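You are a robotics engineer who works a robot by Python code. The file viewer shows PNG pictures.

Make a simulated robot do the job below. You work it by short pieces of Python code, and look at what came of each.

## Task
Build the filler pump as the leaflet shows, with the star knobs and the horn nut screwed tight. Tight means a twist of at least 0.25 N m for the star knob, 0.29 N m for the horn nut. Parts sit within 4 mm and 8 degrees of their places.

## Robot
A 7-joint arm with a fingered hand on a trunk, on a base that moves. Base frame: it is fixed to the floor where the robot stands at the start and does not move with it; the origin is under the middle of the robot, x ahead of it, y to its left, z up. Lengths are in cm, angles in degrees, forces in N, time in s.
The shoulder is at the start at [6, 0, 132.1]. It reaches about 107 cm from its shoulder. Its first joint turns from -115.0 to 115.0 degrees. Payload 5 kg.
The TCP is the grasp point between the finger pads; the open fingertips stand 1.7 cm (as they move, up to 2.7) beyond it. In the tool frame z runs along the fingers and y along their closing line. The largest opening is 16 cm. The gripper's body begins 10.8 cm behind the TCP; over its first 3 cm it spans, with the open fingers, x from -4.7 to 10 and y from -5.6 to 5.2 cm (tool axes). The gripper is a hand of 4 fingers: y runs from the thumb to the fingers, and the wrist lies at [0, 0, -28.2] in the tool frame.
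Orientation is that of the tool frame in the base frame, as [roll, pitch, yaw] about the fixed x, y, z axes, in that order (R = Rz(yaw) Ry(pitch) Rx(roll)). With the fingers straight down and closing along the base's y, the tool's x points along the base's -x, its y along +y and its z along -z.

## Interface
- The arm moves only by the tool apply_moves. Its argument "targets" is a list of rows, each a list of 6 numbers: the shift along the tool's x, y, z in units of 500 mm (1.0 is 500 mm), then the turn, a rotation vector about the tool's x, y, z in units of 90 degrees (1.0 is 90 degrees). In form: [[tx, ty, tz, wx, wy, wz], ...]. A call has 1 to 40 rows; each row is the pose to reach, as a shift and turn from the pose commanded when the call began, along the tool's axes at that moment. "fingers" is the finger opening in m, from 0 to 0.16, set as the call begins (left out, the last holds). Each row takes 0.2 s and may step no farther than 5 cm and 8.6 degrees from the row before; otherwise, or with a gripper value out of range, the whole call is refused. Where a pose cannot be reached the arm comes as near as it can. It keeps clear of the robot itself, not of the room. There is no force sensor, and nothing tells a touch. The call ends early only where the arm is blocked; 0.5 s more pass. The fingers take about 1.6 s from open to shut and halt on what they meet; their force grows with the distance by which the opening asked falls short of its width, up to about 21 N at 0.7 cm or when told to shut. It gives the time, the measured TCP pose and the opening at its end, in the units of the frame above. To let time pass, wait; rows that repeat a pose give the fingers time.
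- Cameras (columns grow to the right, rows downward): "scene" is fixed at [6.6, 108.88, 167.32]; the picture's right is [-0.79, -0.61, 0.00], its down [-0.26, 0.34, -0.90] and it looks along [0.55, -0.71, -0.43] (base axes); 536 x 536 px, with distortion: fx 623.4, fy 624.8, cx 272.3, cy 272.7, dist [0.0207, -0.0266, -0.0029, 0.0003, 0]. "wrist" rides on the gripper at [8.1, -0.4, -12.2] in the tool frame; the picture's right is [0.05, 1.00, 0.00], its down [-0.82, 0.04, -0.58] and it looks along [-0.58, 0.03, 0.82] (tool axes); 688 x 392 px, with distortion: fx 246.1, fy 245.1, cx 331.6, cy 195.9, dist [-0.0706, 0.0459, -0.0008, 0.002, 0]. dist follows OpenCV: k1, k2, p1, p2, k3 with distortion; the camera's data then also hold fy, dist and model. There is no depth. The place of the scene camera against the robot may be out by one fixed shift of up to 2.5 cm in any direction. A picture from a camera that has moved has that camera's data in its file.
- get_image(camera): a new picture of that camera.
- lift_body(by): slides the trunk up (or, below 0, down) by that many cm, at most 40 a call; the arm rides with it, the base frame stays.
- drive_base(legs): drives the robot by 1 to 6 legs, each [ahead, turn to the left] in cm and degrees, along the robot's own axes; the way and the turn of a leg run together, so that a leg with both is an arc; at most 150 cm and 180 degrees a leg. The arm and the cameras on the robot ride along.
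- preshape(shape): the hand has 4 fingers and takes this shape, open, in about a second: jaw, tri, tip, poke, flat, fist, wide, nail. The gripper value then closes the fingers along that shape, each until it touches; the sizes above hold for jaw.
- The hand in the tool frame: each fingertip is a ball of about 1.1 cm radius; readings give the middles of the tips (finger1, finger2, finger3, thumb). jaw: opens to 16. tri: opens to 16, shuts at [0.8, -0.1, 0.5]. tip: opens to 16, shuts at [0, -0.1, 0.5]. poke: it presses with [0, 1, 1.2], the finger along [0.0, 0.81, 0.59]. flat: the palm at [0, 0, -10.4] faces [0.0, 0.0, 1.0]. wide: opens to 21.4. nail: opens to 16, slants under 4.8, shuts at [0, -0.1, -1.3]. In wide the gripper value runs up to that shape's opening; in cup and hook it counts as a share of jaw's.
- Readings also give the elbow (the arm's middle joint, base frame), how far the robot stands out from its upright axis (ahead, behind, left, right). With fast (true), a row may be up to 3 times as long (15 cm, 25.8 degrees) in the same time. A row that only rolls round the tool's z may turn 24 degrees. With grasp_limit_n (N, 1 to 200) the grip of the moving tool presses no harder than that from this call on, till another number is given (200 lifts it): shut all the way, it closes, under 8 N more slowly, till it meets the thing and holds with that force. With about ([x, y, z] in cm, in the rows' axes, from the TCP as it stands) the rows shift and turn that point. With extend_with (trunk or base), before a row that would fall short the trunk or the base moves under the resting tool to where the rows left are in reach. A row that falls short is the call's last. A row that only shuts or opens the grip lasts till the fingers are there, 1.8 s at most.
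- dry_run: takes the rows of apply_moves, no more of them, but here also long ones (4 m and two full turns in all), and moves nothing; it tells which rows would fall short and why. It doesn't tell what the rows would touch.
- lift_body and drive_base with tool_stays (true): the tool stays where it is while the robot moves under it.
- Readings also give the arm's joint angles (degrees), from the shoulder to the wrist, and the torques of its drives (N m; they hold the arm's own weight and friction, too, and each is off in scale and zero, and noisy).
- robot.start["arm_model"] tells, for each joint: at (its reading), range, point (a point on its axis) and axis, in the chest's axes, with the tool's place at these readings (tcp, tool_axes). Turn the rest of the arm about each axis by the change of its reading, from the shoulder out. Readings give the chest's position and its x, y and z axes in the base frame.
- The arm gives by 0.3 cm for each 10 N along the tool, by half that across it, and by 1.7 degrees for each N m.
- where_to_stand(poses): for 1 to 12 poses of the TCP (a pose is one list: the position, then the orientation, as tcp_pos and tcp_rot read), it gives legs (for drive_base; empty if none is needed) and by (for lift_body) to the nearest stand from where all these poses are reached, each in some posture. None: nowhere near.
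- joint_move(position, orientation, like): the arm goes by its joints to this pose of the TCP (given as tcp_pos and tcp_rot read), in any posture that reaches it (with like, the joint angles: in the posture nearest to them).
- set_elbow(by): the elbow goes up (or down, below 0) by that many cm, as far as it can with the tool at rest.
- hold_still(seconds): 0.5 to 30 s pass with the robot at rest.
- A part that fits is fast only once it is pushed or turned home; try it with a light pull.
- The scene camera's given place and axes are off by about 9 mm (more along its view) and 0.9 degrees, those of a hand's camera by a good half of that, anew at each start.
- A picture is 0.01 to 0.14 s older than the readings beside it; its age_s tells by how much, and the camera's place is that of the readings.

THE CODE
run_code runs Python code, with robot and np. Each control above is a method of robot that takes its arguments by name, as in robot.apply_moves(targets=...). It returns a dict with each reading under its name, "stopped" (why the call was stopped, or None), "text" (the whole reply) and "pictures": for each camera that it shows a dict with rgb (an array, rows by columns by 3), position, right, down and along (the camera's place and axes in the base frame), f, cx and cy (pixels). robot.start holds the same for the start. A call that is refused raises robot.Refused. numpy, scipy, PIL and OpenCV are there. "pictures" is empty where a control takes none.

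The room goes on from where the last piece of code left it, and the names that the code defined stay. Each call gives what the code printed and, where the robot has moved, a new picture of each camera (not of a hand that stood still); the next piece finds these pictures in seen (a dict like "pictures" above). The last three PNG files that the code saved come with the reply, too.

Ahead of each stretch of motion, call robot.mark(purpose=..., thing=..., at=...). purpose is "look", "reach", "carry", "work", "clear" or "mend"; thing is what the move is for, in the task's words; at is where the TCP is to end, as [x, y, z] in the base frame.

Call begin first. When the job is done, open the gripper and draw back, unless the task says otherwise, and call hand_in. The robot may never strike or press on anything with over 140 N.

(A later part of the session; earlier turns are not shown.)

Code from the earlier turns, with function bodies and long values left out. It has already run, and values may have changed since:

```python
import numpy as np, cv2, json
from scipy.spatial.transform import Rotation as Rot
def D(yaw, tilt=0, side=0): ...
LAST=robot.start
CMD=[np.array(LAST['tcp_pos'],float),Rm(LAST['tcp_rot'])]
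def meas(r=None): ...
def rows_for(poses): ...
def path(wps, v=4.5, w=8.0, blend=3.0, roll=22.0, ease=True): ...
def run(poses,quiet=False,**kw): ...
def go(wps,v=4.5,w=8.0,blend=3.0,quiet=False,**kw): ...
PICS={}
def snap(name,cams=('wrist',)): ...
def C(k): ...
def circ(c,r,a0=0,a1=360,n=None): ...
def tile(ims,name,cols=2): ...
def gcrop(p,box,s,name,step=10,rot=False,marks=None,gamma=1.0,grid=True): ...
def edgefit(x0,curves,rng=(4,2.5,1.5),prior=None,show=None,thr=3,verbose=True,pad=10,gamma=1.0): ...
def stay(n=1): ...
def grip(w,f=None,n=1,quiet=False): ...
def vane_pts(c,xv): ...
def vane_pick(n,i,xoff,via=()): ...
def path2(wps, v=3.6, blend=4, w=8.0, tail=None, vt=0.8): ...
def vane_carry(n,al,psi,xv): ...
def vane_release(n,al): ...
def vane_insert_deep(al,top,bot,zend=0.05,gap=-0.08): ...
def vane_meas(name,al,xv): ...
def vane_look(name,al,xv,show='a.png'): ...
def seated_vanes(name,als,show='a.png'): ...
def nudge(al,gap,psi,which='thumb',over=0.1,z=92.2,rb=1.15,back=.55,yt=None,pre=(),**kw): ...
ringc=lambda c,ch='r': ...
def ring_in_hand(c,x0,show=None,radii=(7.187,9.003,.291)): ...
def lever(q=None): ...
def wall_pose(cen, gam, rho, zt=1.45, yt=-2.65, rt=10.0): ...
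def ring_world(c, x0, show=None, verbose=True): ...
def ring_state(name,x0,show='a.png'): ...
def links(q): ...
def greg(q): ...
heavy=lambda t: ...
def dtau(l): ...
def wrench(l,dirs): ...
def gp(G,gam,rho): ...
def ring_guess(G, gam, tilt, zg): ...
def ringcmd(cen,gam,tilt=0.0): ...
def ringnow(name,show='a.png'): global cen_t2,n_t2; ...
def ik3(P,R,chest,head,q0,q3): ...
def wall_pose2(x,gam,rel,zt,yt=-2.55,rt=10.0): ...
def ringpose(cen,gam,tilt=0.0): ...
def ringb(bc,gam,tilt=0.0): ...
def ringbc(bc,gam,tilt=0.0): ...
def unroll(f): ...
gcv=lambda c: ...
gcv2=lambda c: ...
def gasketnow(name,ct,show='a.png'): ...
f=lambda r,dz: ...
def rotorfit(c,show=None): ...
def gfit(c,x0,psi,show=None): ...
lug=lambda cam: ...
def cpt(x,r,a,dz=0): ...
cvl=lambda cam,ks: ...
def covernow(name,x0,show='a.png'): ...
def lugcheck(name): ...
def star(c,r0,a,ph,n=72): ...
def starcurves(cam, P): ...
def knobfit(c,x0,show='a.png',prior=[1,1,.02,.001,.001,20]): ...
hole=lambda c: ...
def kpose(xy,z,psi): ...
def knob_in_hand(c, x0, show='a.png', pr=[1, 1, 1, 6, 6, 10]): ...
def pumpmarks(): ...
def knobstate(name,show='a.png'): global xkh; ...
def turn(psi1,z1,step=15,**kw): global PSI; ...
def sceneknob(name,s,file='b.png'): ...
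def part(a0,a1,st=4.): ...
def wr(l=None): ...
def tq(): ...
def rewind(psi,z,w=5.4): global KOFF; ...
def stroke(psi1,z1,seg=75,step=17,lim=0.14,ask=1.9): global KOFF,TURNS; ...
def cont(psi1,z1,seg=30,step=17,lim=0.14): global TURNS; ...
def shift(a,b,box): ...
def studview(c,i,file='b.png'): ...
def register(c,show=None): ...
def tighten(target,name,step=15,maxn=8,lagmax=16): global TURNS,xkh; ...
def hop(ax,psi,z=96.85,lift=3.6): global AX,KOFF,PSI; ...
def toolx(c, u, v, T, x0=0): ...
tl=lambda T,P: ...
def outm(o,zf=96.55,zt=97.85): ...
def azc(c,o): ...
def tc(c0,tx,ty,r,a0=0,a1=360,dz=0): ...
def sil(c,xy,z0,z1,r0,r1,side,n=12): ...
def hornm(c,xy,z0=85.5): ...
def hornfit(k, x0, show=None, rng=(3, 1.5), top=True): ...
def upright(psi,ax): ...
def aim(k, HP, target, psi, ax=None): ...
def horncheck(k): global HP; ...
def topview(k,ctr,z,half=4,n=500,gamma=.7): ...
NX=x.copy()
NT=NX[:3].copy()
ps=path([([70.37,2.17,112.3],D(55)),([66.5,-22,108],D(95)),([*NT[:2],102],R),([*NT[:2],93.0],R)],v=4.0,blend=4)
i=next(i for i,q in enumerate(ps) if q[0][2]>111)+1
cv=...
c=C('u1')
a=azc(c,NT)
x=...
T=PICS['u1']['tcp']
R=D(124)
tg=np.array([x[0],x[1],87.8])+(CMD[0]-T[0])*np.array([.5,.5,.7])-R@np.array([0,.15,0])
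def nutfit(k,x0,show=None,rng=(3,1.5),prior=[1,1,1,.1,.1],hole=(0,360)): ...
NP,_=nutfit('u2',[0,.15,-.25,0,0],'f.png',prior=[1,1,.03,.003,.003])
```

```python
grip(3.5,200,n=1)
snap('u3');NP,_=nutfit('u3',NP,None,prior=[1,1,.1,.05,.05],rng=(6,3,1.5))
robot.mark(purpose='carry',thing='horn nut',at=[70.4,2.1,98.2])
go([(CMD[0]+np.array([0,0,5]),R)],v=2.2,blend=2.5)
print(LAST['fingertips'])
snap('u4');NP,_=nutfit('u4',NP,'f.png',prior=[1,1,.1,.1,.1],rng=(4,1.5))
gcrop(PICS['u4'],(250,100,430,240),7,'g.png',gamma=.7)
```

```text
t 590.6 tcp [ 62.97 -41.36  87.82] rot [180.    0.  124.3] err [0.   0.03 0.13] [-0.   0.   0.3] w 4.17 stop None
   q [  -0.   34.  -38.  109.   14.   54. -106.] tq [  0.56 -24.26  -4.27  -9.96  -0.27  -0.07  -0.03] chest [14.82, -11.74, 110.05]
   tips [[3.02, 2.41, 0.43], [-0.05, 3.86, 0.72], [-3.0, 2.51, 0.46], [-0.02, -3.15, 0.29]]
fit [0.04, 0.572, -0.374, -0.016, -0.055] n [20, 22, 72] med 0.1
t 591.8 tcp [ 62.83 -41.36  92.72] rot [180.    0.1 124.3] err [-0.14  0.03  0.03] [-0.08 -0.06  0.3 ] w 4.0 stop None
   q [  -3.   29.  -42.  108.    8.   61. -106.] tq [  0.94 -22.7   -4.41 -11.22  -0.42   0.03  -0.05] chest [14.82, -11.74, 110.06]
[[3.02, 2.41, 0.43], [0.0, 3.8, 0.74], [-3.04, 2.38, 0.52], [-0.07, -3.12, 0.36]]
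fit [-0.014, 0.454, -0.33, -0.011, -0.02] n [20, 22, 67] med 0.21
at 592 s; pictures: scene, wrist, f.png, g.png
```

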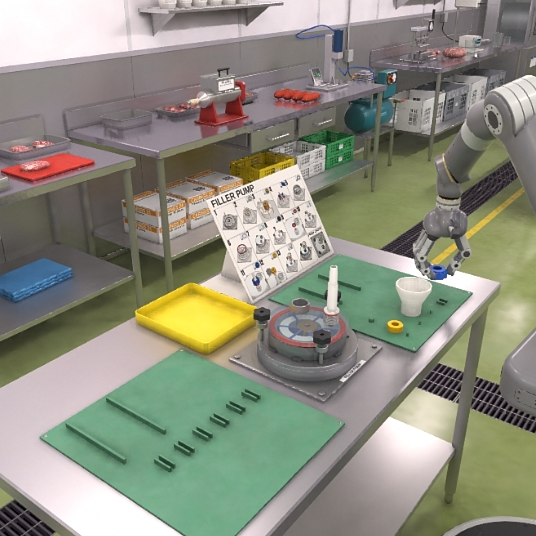

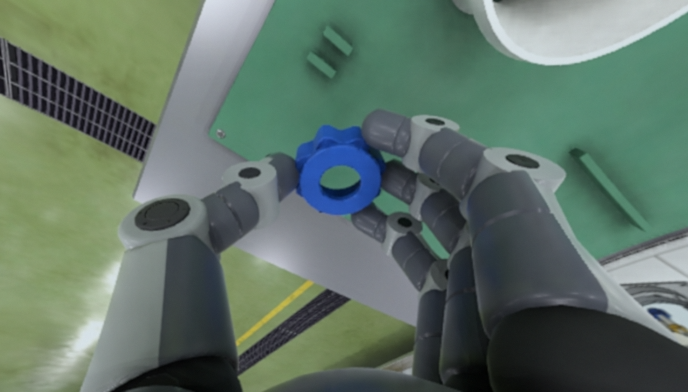

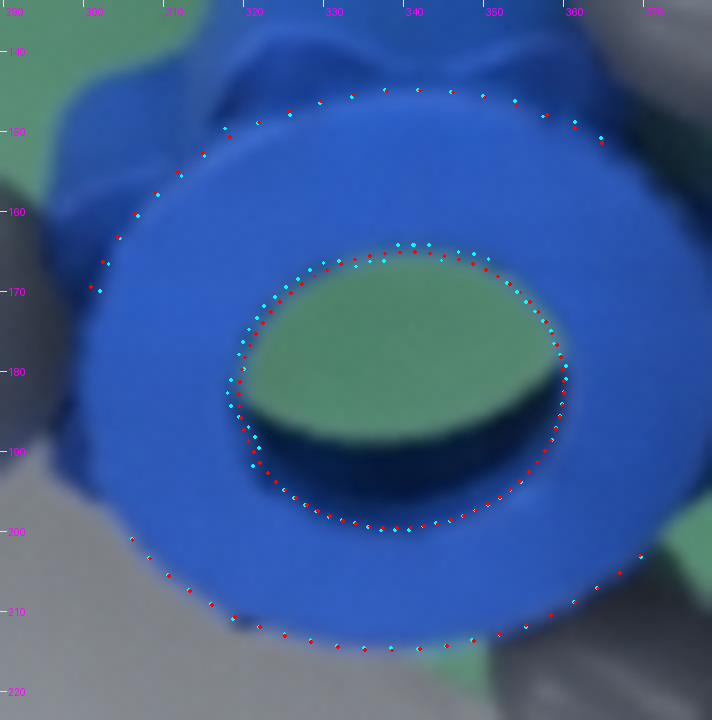

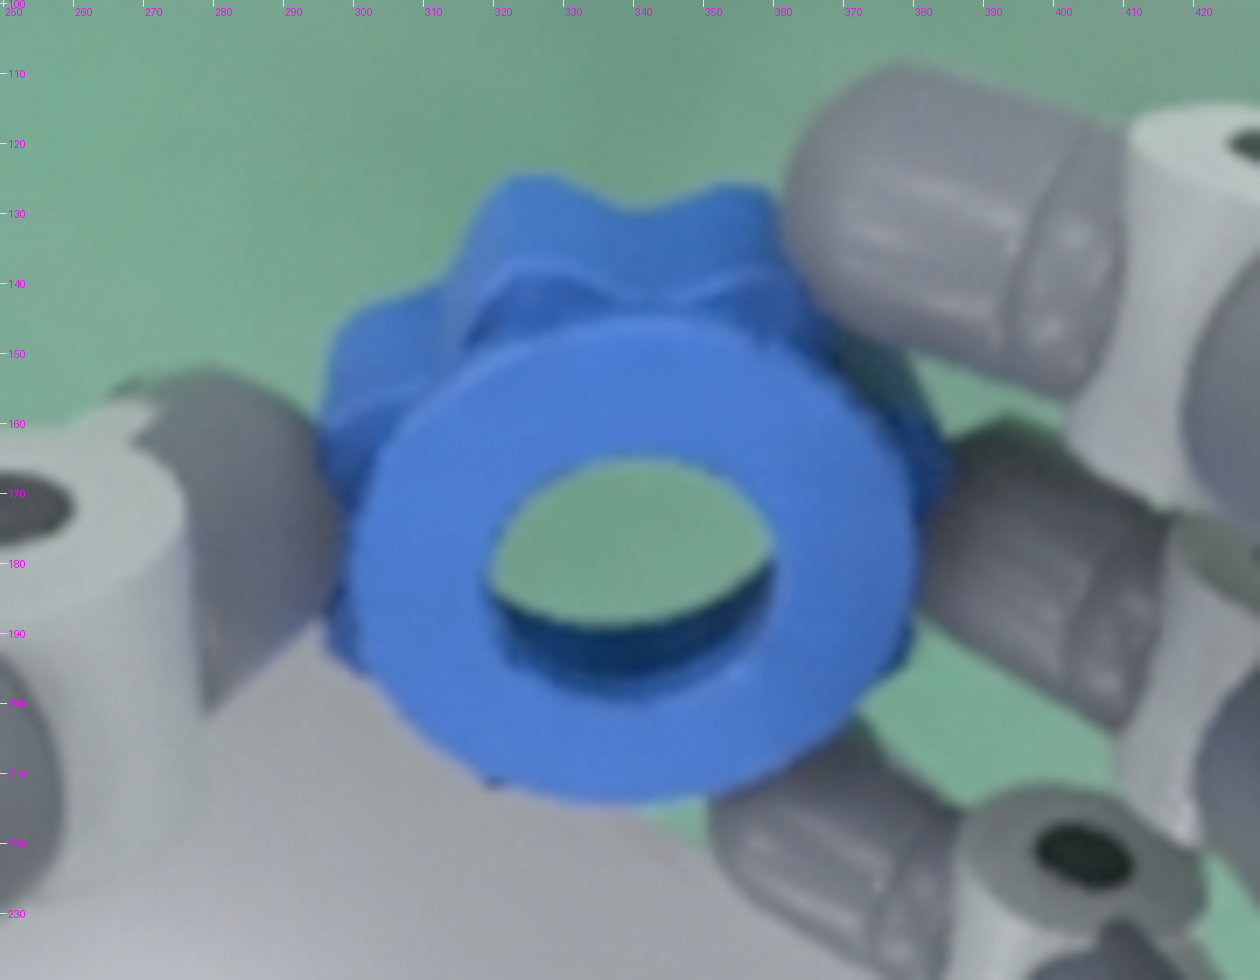

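```python
NG=[2.33,1.155,1.85,2.48,.22,2.55]
def nutP(T,x,h,r,a0=0,a1=360,amp=0,ph=0,st=4):
    ax=np.array([x[3],x[4],1.]);ax/=np.linalg.norm(ax);e1=np.cross([0,1,0],ax);e1/=np.linalg.norm(e1);e2=-np.cross(ax,e1)
    th=np.radians(np.linspace(a0,a1,max(6,int((a1-a0)/st))));rr=(r-amp*np.cos(8*(th-np.radians(ph))))[:,None]
    return tl(T,np.array(x[:3])-h*ax+rr*(np.cos(th)[:,None]*e1+np.sin(th)[:,None]*e2))
def nutcv(k,G=None,inner=True,hole=True,o=0):
    c=C(k);T=PICS[k]['tcp'];g=(lambda x:NG) if G is None else G;X=lambda x:x[o:o+6]
    cv=[(c,lambda x:nutP(T,X(x),0,g(x)[0],-30,30),'b',-1),(c,lambda x:nutP(T,X(x),0,g(x)[0],125,205),'bg',-1),
        (c,lambda x:nutP(T,X(x),-g(x)[5],g(x)[3],-25,28,g(x)[4],X(x)[5],2),'bg',-1),(c,lambda x:nutP(T,X(x),-g(x)[5],g(x)[3],45,72,g(x)[4],X(x)[5],2),'bg',-1)]
    if hole: cv+=[(c,lambda x:nutP(T,X(x),0,g(x)[1],-80,80),'bg',1),(c,lambda x:nutP(T,X(x),0,g(x)[1],110,250),'b',1)]
    if inner: cv+=[(c,lambda x:nutP(T,X(x),-g(x)[5],g(x)[2],150,210),'bg',1)]
    return cv
G=lambda x:x[12:18]
x=edgefit([.067,.128,-.364,0,0,0, 0,.45,-.33,-.01,-.04,0]+NG,nutcv('u2',G)+nutcv('u4',G,o=6),prior=[1,1,.05,.002,.002,20,1,1,.2,.1,.1,20,.05,.05,.3,.2,.1,.1],rng=(3,2,1.5),show='f.png',gamma=.7)
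```

```text
fit [0.06, 0.127, -0.362, 0.0, 0.0, -0.131, 0.006, 0.465, -0.355, -0.012, -0.035, -0.075, 2.334, 1.154, 1.853, 2.566, 0.211, 2.243] n [15, 20, 26, 13, 40, 35, 15, 15, 20, 26, 13, 40, 32, 15] med 0.1
at 592 s; pictures: f.png
```

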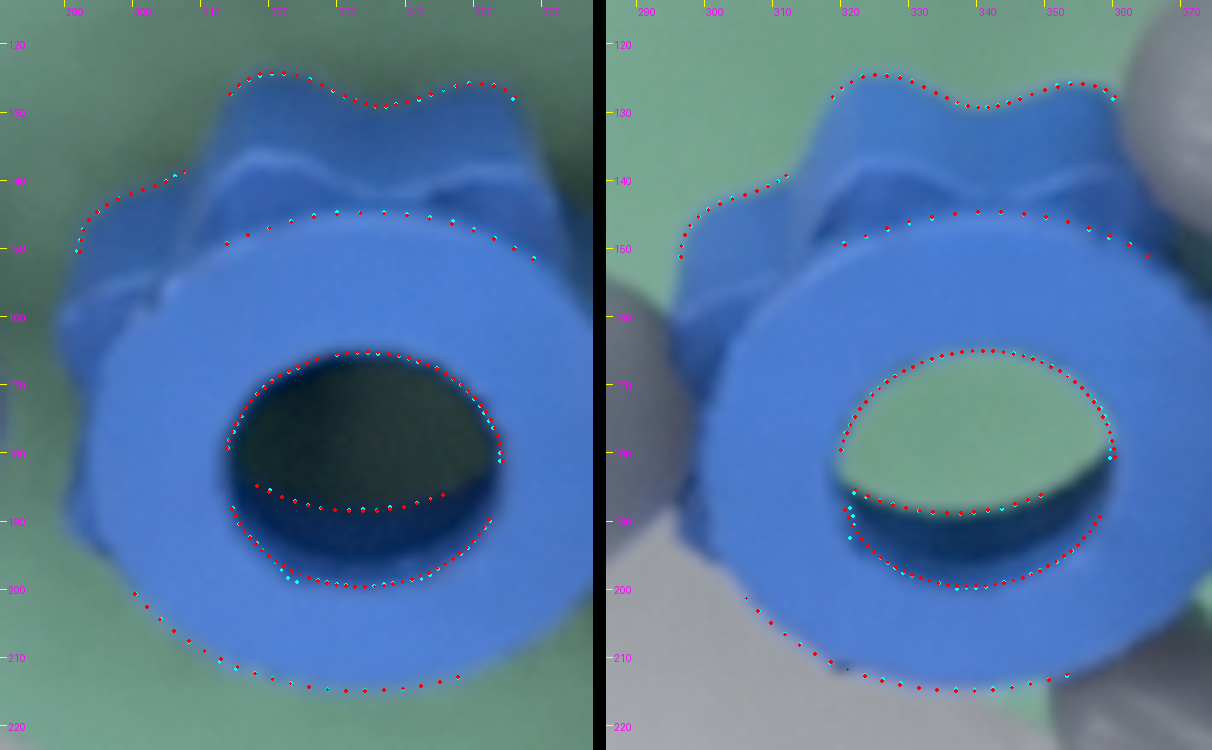

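```python
NG=list(x[12:18]);NP=x[6:12].copy();AXH=np.array([70.36,2.12])
R=upright(235,[NP[3],NP[4],1])
tg=np.array([*AXH,111.6])-R@NP[:3]
ps=path2([([63.5,-40,104],D(140)),([68,-14,114],D(205)),(tg+np.array([0,0,2.0]),R),(tg,R)],v=3.6,blend=5,vt=.9)
print(len(ps))
print(robot.dry_run(targets=rows_for(ps+[(tg-np.array([0,0,d]),R) for d in (4,8,12,14)]))['text'][:400])
run(ps);print(LAST['fingertips'])
snap('u5',('wrist','scene'));gcrop(PICS['u5'],(270,70,410,230),6,'g.png',gamma=.8)
```

```text
21
every row is in reach
fingertips at the last pose, as now bent (base frame): [[66.9, 0.8, 97.0], [67.5, 4.1, 96.7], [70.4, 5.8, 96.8], [73.2, 0.1, 96.8]]
t 596.4 tcp [ 70.66   1.93 111.26] rot [ 178.    -0.4 -125. ] err [-0.07  0.07  0.03] [ 0.23 -0.17 -0.01] w 3.88 stop None
   q [ -32.   15.  -15.   91.  -22.   90. -160.] tq [  0.49 -23.31  -0.55 -13.35  -0.26  -0.02   0.  ] chest [14.82, -11.73, 110.07]
[[3.04, 2.37, 0.53], [0.0, 3.67, 0.72], [-2.97, 2.52, 0.56], [0.03, -3.23, 0.36]]
at 596 s; pictures: scene, wrist, g.png
```

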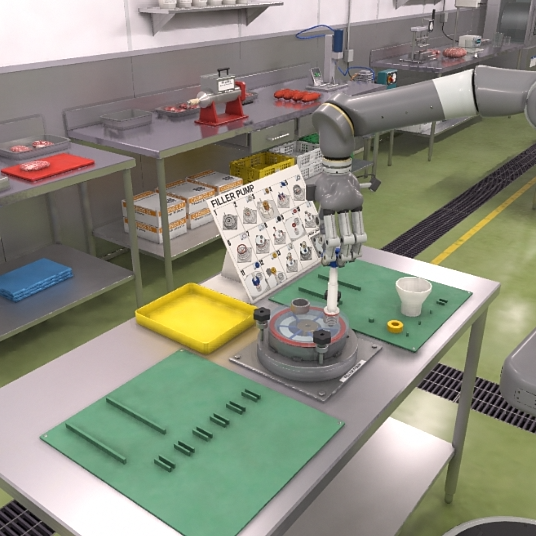

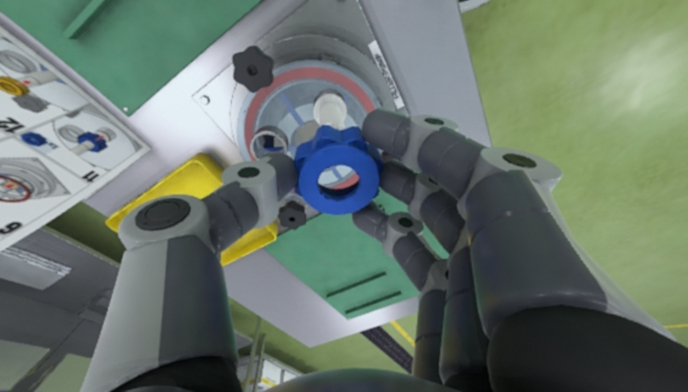

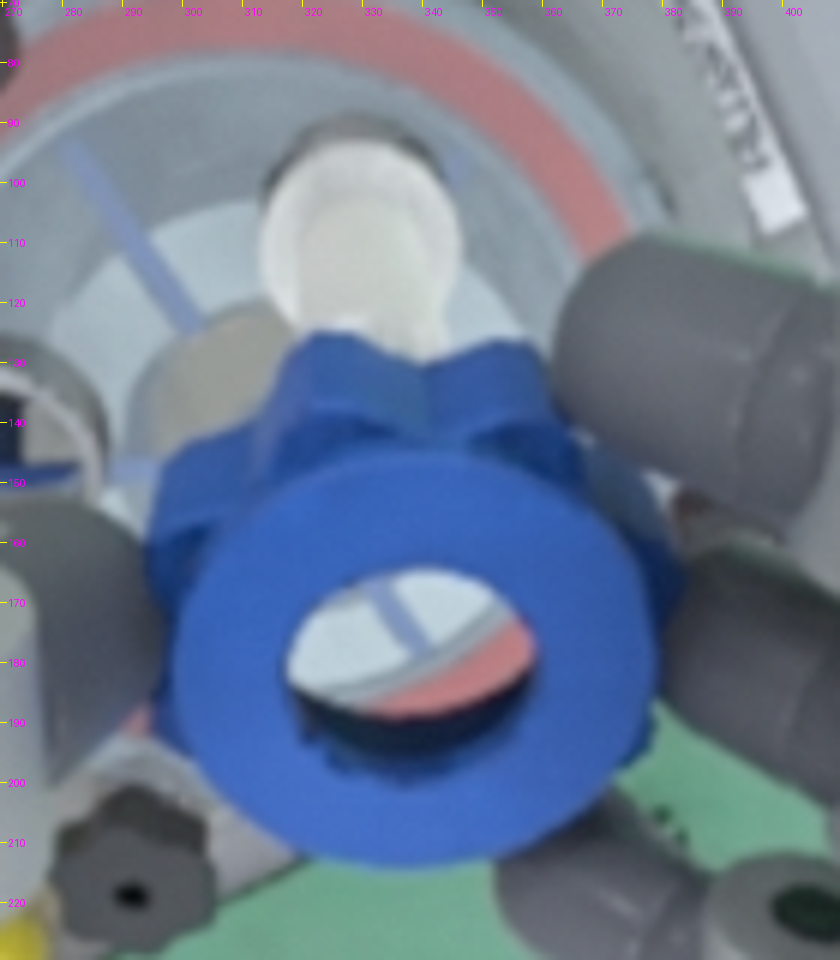

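```python
def nutcheck(k,inner=True,hole=True,show='f.png',new=False):
    global NP
    if new: snap(k)
    c=C(k);T=PICS[k]['tcp']
    NP=edgefit(NP,nutcv(k,inner=inner,hole=hole),prior=[1,1,.1,.1,.1,20],rng=(3,2,1.5),show=show,gamma=.7)
    of=register(c)
    print('nut top',tl(T,NP[:3]),'axis',(T[1]@np.array([NP[3],NP[4],1])).round(3).tolist(),'horn',AXH+of[:2],'dz',of[2].round(2),'F',wr()[0],'w',LAST['gripper_width'])
    return of
of=nutcheck('u5');c=C('u5');a=azc(c,np.array([*AXH,97]))
y=edgefit(AXH+of[:2],[(c,lambda y:circ([*y,97.05+of[2]],1.77,a-100,a+100),'lum',-1)],rng=(3,1.5))
```

```text
fit [0.078, 0.375, -0.253, -0.021, -0.017, -0.454] n [12, 20, 26, 13, 40, 28, 8] med 0.21
fit [0.014, 0.007, -0.033] n [39, 38, 35, 26] med 0.28
nut top [[ 70.32   2.08 111.53]] axis [-0.007, 0.021, -1.0] horn [70.37  2.13] dz -0.03 F [-0.25  0.05 -0.72 -0.  ] w 3.88
fit [70.335, 2.075] n [40] med 0.16
at 596 s; pictures: f.png
```

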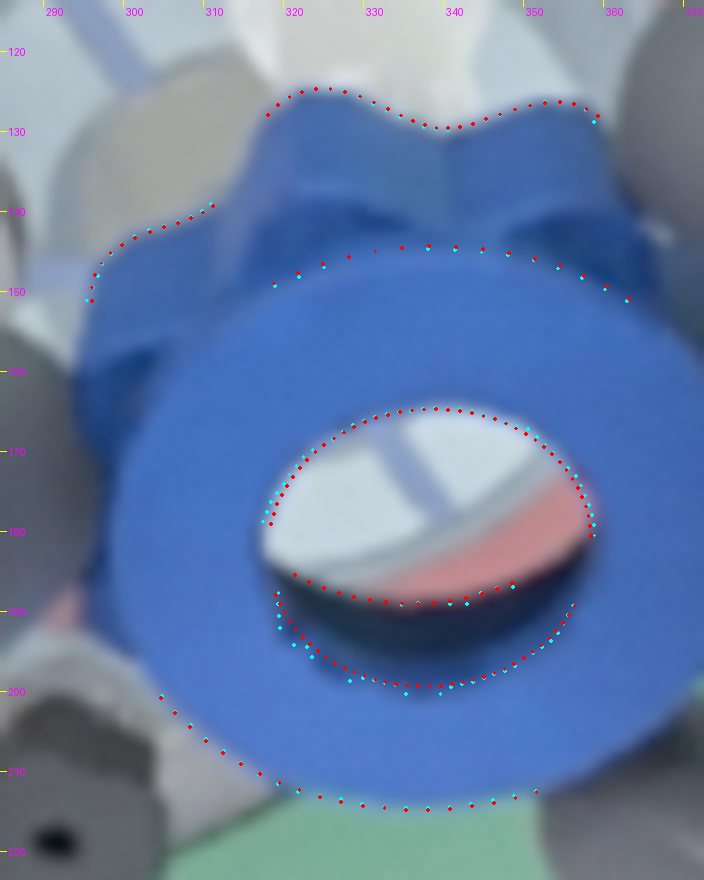

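```python
NP[2]=-.3;NP[0]=.05
p,R=aim('u5',NP,[70.36,2.11,105.1],235)
run(path2([(p+np.array([0,0,4.6]),R),(p,R)],v=1.2,blend=1,vt=1.0))
print(LAST['fingertips'])
snap('u6');gcrop(PICS['u6'],(270,90,410,240),6,'g.png',gamma=.8)
of=nutcheck('u6',inner=False,hole=False)
```

```text
t 598.4 tcp [ 70.68   1.93 104.72] rot [ 179.1   -1.2 -124.8] err [-0.08  0.06 -0.04] [-0.06 -0.05  0.19] w 3.88 stop None
   q [ -34.   18.  -16.   98.  -17.   79. -156.] tq [  0.81 -23.77  -0.75 -12.77  -0.34  -0.07   0.  ] chest [14.82, -11.74, 110.0]
[[3.04, 2.37, 0.53], [0.0, 3.67, 0.72], [-2.97, 2.52, 0.56], [0.03, -3.23, 0.36]]
fit [0.095, 0.376, -0.252, -0.015, -0.018, -0.406] n [11, 9, 26, 13] med 0.1
fit [0.007, -0.087, 0.033] n [41, 40, 24, 25] med 0.35
nut top [[ 70.32   2.07 104.98]] axis [-0.002, -0.006, -1.0] horn [70.37  2.03] dz 0.03 F [-0.2  -0.21 -0.28 -0.01] w 3.88
at 598 s; pictures: scene, wrist, g.png, f.png
```

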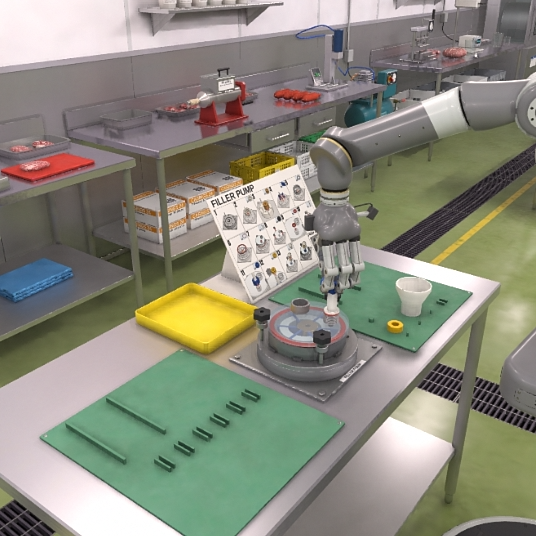

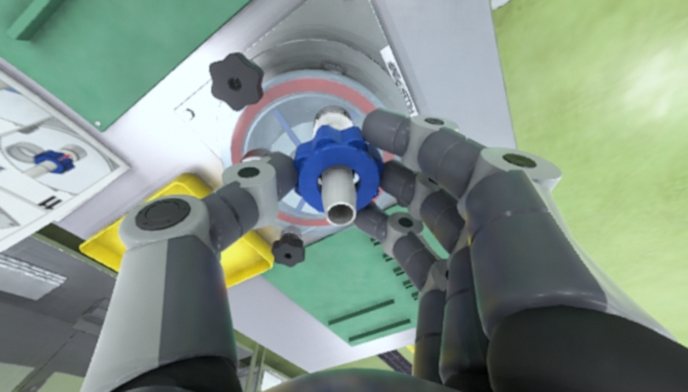

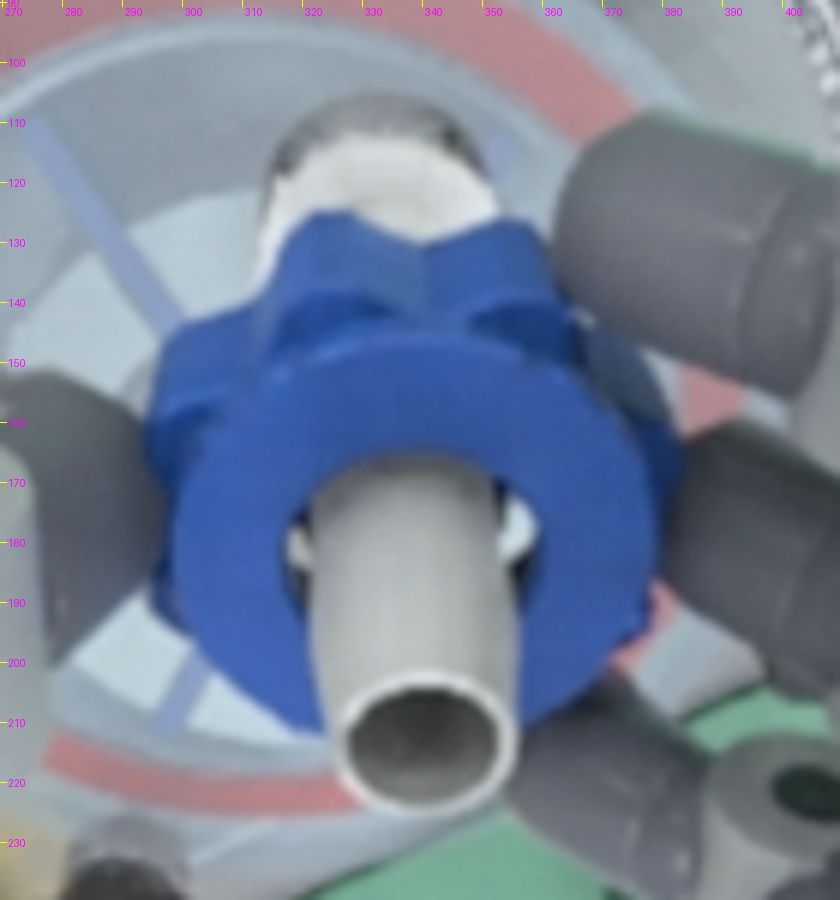

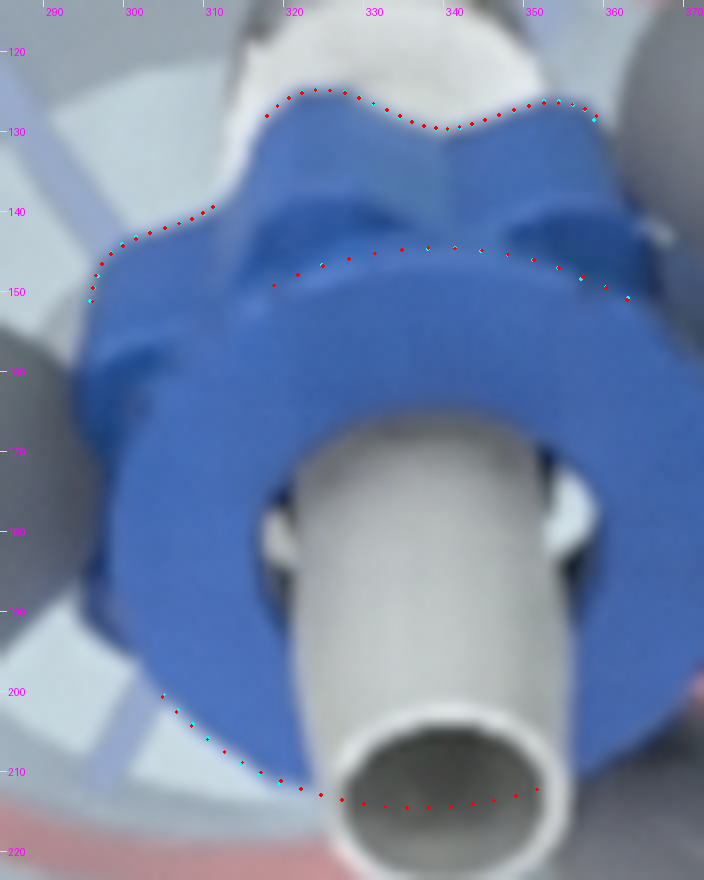

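```python
def horntop(k,of,show=None):
    c=C(k);y=edgefit([*(AXH+of[:2]),107.89+of[2]],[(c,lambda y:circ(y,.595),'lum',1)],prior=[1,1,.02],rng=(5,3,1.5),show=show);return y
y=horntop('u6',of);T=PICS['u6']['tcp']
print('horn top',y,'nut',tl(T,NP[:3]),'diff in tool',T[1].T@(np.array([*y[:2],0])-tl(T,NP[:3])[0]*[1,1,0]))
```

```text
fit [70.343, 2.014, 107.916] n [72] med 0.1
horn top [ 70.34   2.01 107.92] nut [[ 70.32   2.07 104.98]] diff in tool [ 0.03 -0.05 -0.  ]
at 598 s; pictures: none, as the robot has not moved
```

```python
p=CMD[0]+np.array([.02,-.04,0])
run([(p-np.array([0,0,d]),R) for d in (.4,.8,1.2,1.6,2.0)])
print(LAST['fingertips'])
snap('u7');gcrop(PICS['u7'],(270,90,410,250),6,'g.png',gamma=.8)
of=nutcheck('u7',inner=False,hole=False,show=None);y=horntop('u7',of)
```

```text
t 599.7 tcp [ 70.69   1.99 102.85] rot [ 179.1   -1.4 -125. ] err [-0.09  0.16  0.09] [-0.23  0.06 -0.01] w 3.88 stop None
   q [ -33.   19.  -16.   99.  -16.   76. -155.] tq [  0.69 -24.23  -0.77 -12.73  -0.33  -0.06   0.03] chest [14.83, -11.72, 110.0]
[[3.04, 2.37, 0.53], [0.0, 3.67, 0.72], [-2.97, 2.52, 0.56], [0.03, -3.23, 0.36]]
fit [0.024, 0.326, -0.199, -0.016, -0.017, -0.014] n [11, 9, 26, 13] med 0.16
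fit [0.037, -0.006, 0.002] n [38, 39, 25, 19] med 0.27
nut top [[ 70.41   2.16 103.06]] axis [-0.004, -0.008, -1.0] horn [70.4   2.11] dz 0.0 F [-0.18 -0.13  0.26 -0.04] w 3.88
fit [70.346, 2.073, 107.965] n [72] med 0.06
at 600 s; pictures: scene, wrist, g.png
```

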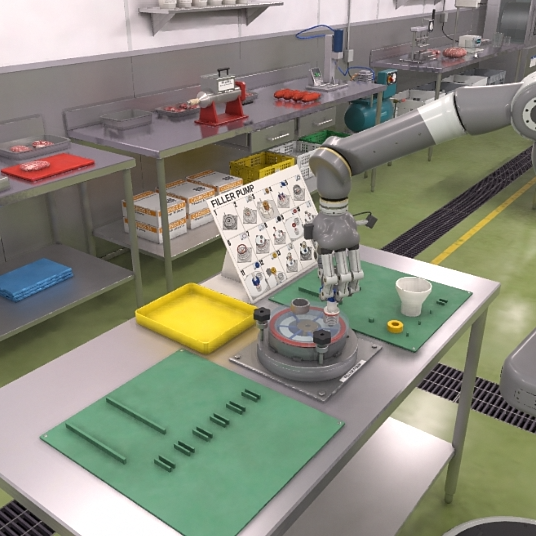

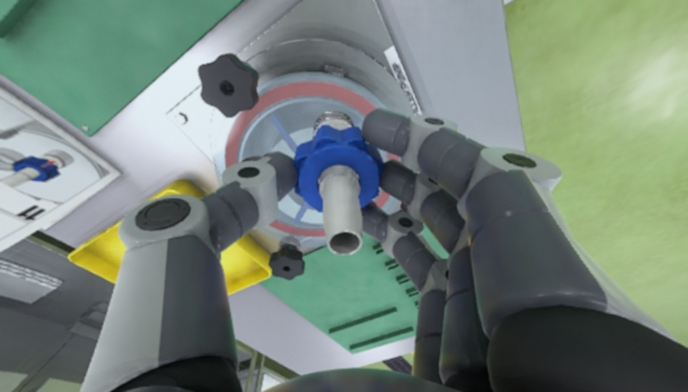

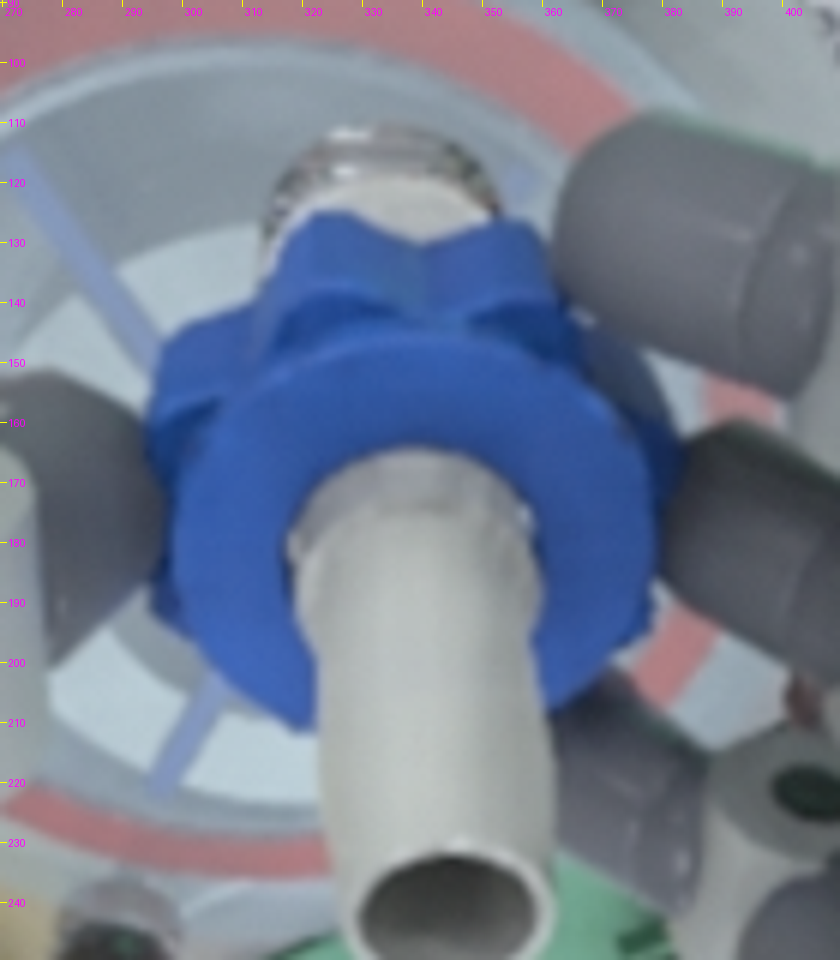

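```python
p=CMD[0].copy()
run([(p-np.array([0,0,d]),R) for d in (.8,1.8,2.7,3.3,3.7,4.0)]);print(wr()[0],LAST['fingertips'])
for i in range(5):
    e=meas()[0][2]-CMD[0][2]
    if wr()[0][2]<-2.5 or e>.22 or CMD[0][2]<97.85: break
    run([(CMD[0]-np.array([0,0,.3]),R)],quiet=True);print(CMD[0][2].round(2),LAST['tcp_pos'],wr()[0])
snap('u8',('wrist','scene'));gcrop(PICS['u8'],(260,100,430,392),4,'g.png',gamma=.8)
of=nutcheck('u8',inner=False,hole=False,show='f.png');print(LAST['fingertips'])
```

```text
t 601.2 tcp [70.75  1.81 98.8 ] rot [ 179.1   -1.3 -124.9] err [-0.03 -0.02  0.04] [-0.14  0.01  0.09] w 3.88 stop None
   q [ -32.   21.  -15.  102.  -13.   70. -154.] tq [  0.72 -24.92  -0.88 -12.3   -0.3   -0.06   0.02] chest [14.82, -11.72, 110.0]
[-0.19 -0.12  0.81 -0.03] [[3.04, 2.37, 0.53], [0.0, 3.67, 0.72], [-2.97, 2.52, 0.56], [0.03, -3.23, 0.36]]
98.46 [70.83, 1.9, 98.52] [ 0.22 -0.13  0.76 -0.03]
98.16 [70.8, 1.88, 98.45] [ 0.65  0.12 -2.66 -0.03]
fit [0.097, 0.428, -0.279, -0.039, 0.01, 0.506] n [14, 7, 26, 13] med 0.14
fit [0.036, -0.048, 0.109] n [35, 39, 27, 22] med 0.33
nut top [[70.4   2.05 98.74]] axis [-0.009, 0.031, -1.0] horn [70.4   2.07] dz 0.11 F [ 0.65  0.12 -2.66 -0.03] w 3.88
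[[3.04, 2.37, 0.53], [0.0, 3.67, 0.72], [-2.97, 2.52, 0.56], [0.03, -3.23, 0.36]]
at 602 s; pictures: scene, wrist, g.png, f.png
```

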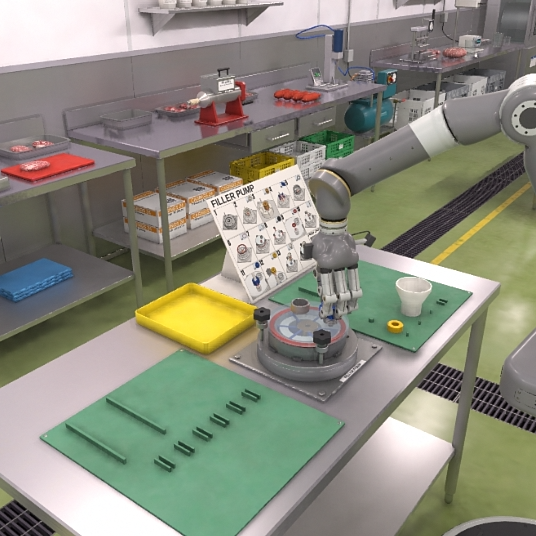

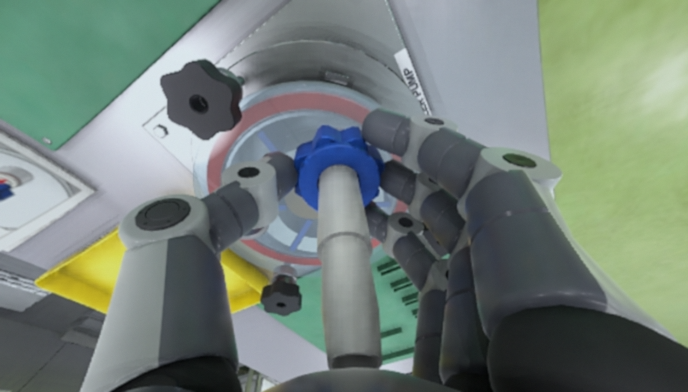

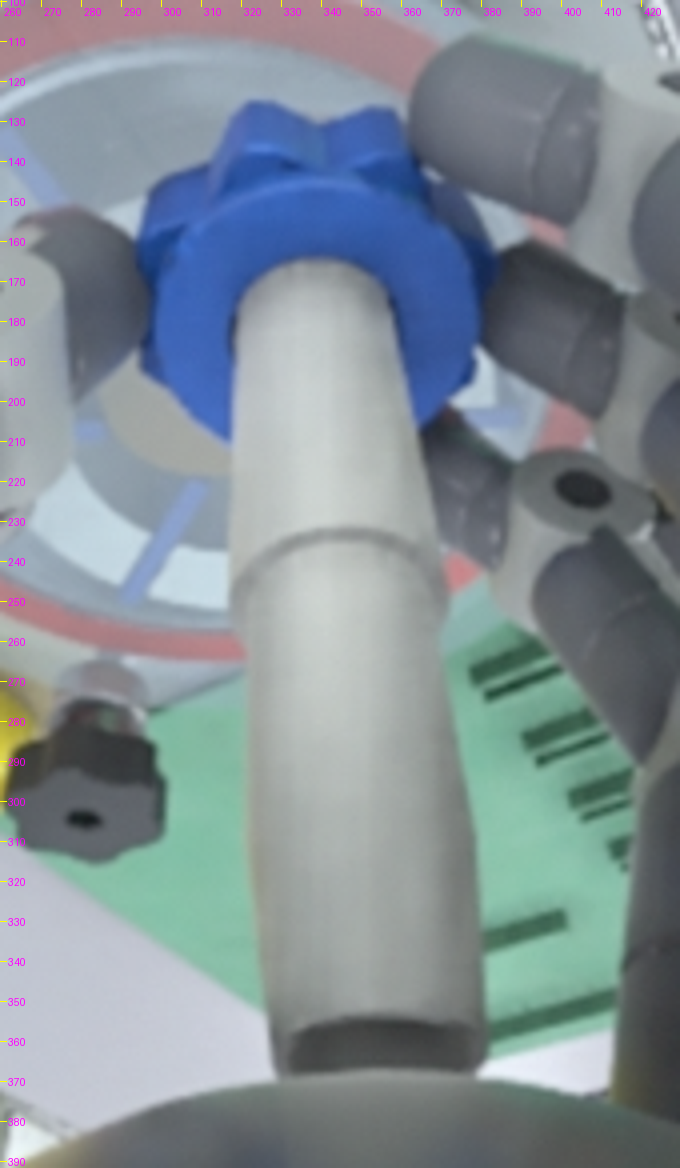

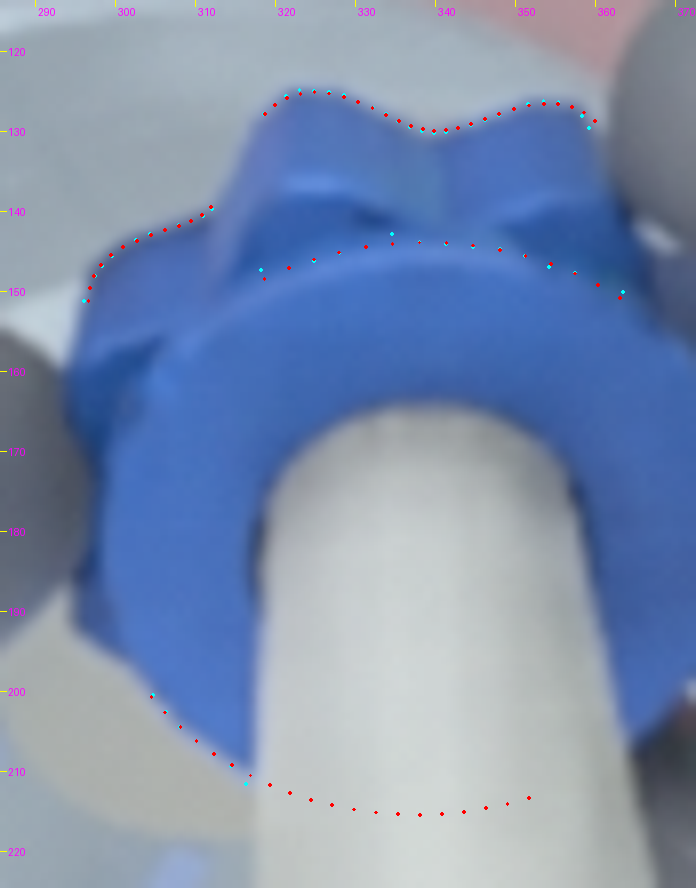

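```python
robot.mark(purpose='work',thing='horn nut (screw on)',at=[70.4,2.1,98.0])
AX=np.array([70.38,2.09]);PSI=235.;TURNS=0.
TILT=D(235).T@CMD[1];NO=np.array([.06,.39,0])
def npose(psi,z,f=1.):
    Rr=D(psi)@Rot.from_rotvec(Rot.from_matrix(TILT).as_rotvec()*f).as_matrix();return np.array([*AX,z])-Rr@NO*[1,1,0],Rr
print(npose(235,98.16)[0],CMD[0])
def st(): print(' psi',round(PSI),'turned',round(TURNS),'t',LAST['time'],'z',LAST['tcp_pos'][2],'cmd',CMD[0][2].round(2),'tq',tq().round(2),'F',wr()[0],'j7',LAST['joint angles'][6],'w',LAST['gripper_width'])
A=[5,13,21,29,37,45,53,60]
run([npose(235-a,98.16-.05*a/60) for a in A],quiet=True);PSI=175;TURNS=60;st()
snap('u9');of=nutcheck('u9',inner=False,hole=False,show=None)
```

```text
[70.73  1.92 98.16] [70.78  1.83 98.16]
 psi 175 turned 60 t 604.3 z 98.32 cmd 98.11 tq 0.07 F [ 1.38  0.66 -4.45 -0.07] j7 -98.2 w 3.91
fit [0.021, 0.306, -0.246, -0.036, -0.019, 0.055] n [13, 7, 26, 13] med 0.1
fit [0.035, 0.014, 0.004] n [33, 24, 21, 8] med 0.37
nut top [[70.35  2.16 98.57]] axis [0.02, -0.003, -1.001] horn [70.4   2.13] dz 0.0 F [ 1.38  0.66 -4.45 -0.07] w 3.91
at 604 s; pictures: scene, wrist
```

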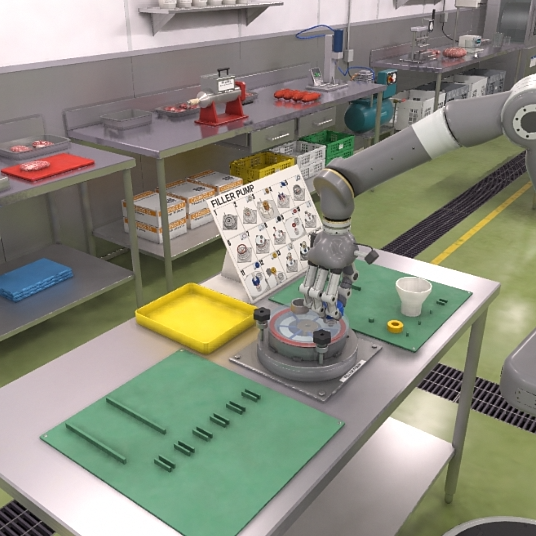

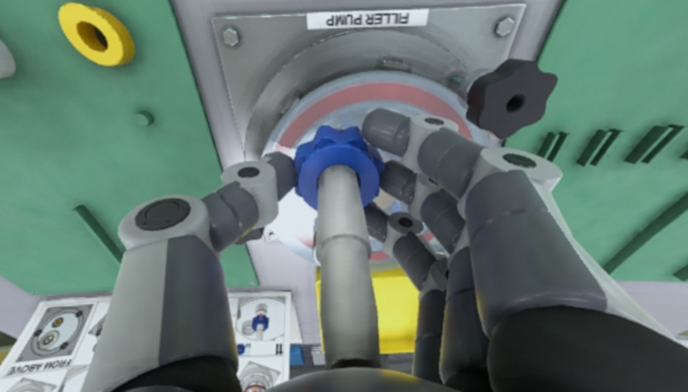

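```python
NO=np.array([.04,.34,0]);KOFF=NO.copy()
run([npose(175-a,98.11,f) for a,f in ((7,.5),(15,0))],quiet=True);PSI=160;TURNS=75
cont(-80,97.98,seg=80,step=17,lim=.2)
snap('u10');of=nutcheck('u10',inner=False,hole=False,show=None);st()
def shoulder(k,of=None,show=None):
    c=C(k);T=PICS[k]['tcp']
    y=edgefit([.05,.35,-(103.95-T[0][2])],[(c,lambda y:tl(T,circ(y,1.0,-50,50)),'lum',2)],prior=[.01,.2,1],rng=(6,3,1.5),show=show,verbose=False);return y
for k in ['u8','u9','u10']: print(k,shoulder(k).round(2),PICS[k]['tcp'][0])
tile([gcrop(PICS[k],(280,110,400,380),3.5,None,gamma=.9) for k in ['u8','u9','u10']],'f.png',3)
```

```text
psi 80 turned 155 t 606.5 tq 0.08 F [-1.83 -2.35  0.5  -0.07] j7 -11.0 w 3.91
 psi 0 turned 235 t 608.0 tq 0.02 F [-4.31 -0.1   2.98 -0.02] j7 53.6 w 3.91
 psi -80 turned 315 t 609.6 tq 0.03 F [-0.02  1.49 -1.26 -0.04] j7 113.3 w 3.91
fit [0.058, 0.303, -0.252, -0.025, -0.004, 0.46] n [13, 6, 26, 13] med 0.11
fit [-0.098, -0.02, 0.141] n [41, 37, 33, 35] med 0.32
nut top [[70.29  2.1  98.49]] axis [0.003, 0.024, -1.0] horn [70.26  2.1 ] dz 0.14 F [-0.02  1.49 -1.26 -0.04] w 3.91
 psi -80 turned 315 t 609.6 z 98.24 cmd 97.98 tq 0.03 F [-0.02  1.49 -1.26 -0.04] j7 113.3 w 3.91
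u8 [ 0.05  0.55 -5.33] [70.8   1.88 98.45]
u9 [ 0.05  0.32 -5.54] [70.34  1.86 98.32]
u10 [ 0.05  0.3  -5.76] [70.58  2.21 98.24]
at 610 s; pictures: scene, wrist, f.png
```

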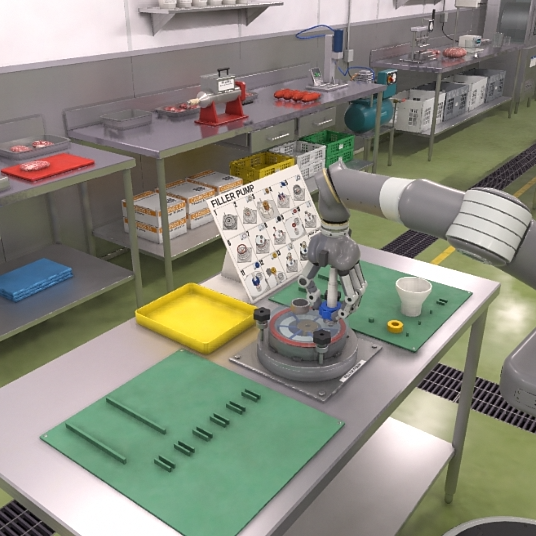

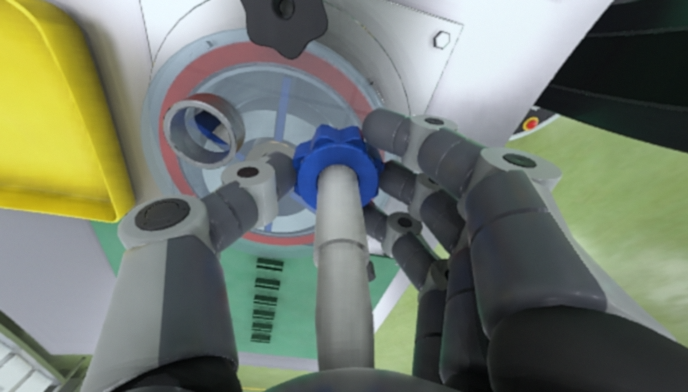

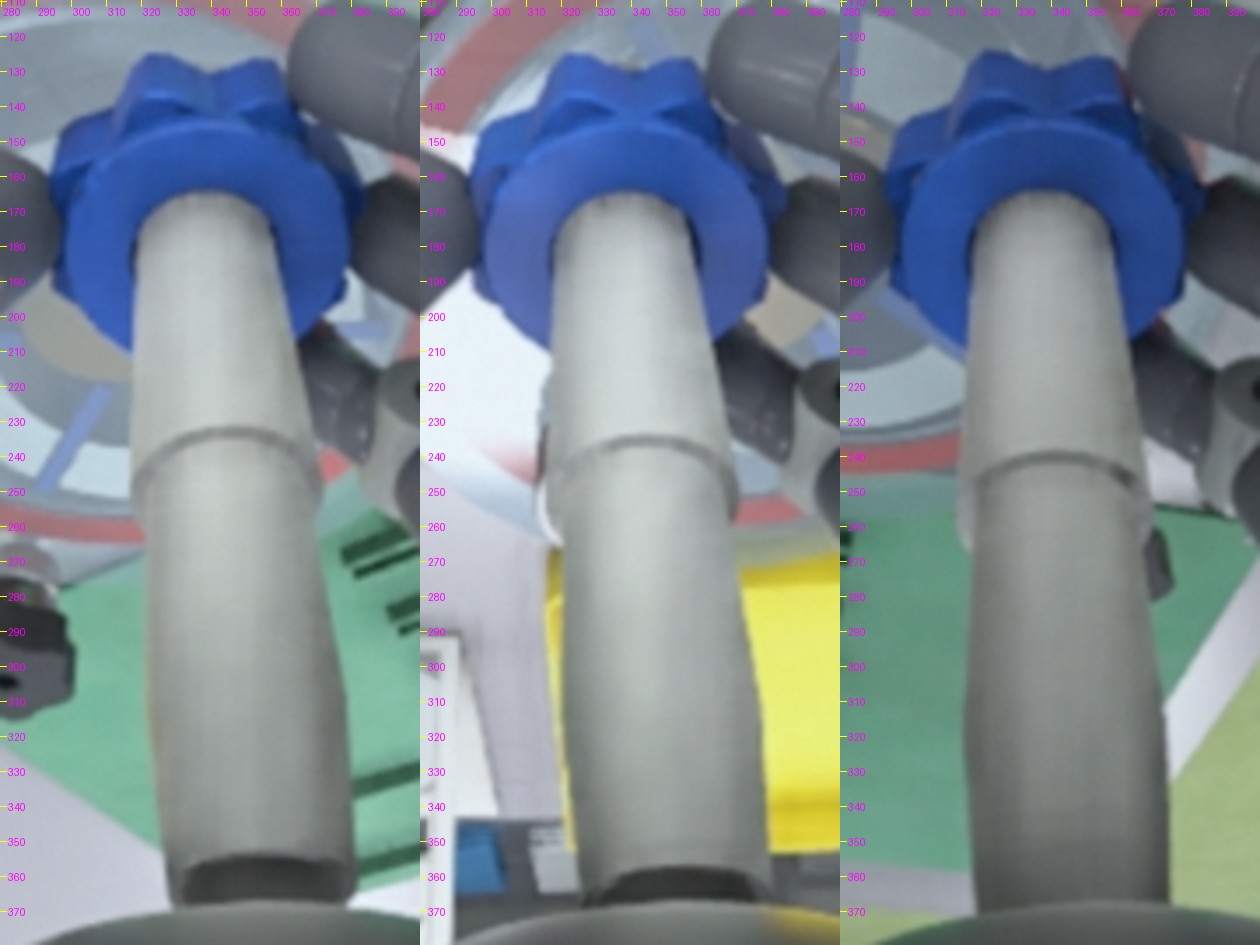

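```python
cont(-125,97.98,seg=80,step=17,lim=.2)
def rewind2(psi1,z1,zup=98.5,w=6.0):
    global PSI,KOFF
    run(stay(1),quiet=True,fingers=w/100)
    KOFF=np.array([0,.02,0]);tot=psi1-PSI;n=int(np.ceil((tot-14)/23))
    ps=[kpose(AX,zup,PSI+a) for a in 7+np.arange(n+1)*(tot-14)/n]
    KOFF=NO.copy();ps.append(kpose(AX,z1,psi1))
    run(ps,quiet=True);PSI=psi1;print(' rewound',LAST['time'],LAST['tcp_pos'],LAST['tcp_rot'],'j7',LAST['joint angles'][6],'F',wr()[0])
def nutz(k):
    of=nutcheck(k,inner=False,hole=False,show=None);T=PICS[k]['tcp'];s=shoulder(k)
    print('  nut top z',(tl(T,NP[:3])[0][2]-of[2]).round(2),'shoulder over nut',(NP[2]-s[2]).round(2),'phase',NP[5].round(1),'tcp z',(T[0][2]-of[2]).round(2))
snap('u11');nutz('u11')
rewind2(235,97.92)
snap('u12');nutz('u12');print(LAST['fingertips'])
```

```text
psi -125 turned 360 t 610.8 tq 0.08 F [ 2.52 -0.11 -7.48 -0.09] j7 146.8 w 3.91
fit [0.144, 0.337, -0.274, -0.021, 0.013, 1.118] n [14, 7, 26, 13] med 0.09
fit [-0.016, 0.084, -0.012] n [35, 37, 23, 17] med 0.25
nut top [[70.33  2.18 98.32]] axis [-0.002, 0.026, -1.0] horn [70.34  2.2 ] dz -0.01 F [ 2.52 -0.11 -7.48 -0.09] w 3.91
  nut top z 98.33 shoulder over nut 5.45 phase 1.1 tcp z 98.05
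 rewound 616.2 [70.63, 1.96, 98.01] [180.0, 0.1, -124.8] j7 -152.7 F [-0.25 -0.07  0.41 -0.02]
fit [0.144, 0.284, -0.39, -0.017, 0.015, 1.193] n [10, 7, 26, 13] med 0.11
fit [-0.033, -0.116, 0.079] n [37, 41, 22, 28] med 0.25
nut top [[70.31  2.   98.4 ]] axis [-0.001, 0.024, -1.0] horn [70.33  2.  ] dz 0.08 F [-0.25 -0.07  0.41 -0.02] w 5.91
  nut top z 98.32 shoulder over nut 5.44 phase 1.2 tcp z 97.93
[[2.92, 4.05, 0.6], [-0.07, 4.11, 0.61], [-3.01, 3.99, 0.59], [-0.03, -4.32, 0.5]]
at 616 s; pictures: scene, wrist
```

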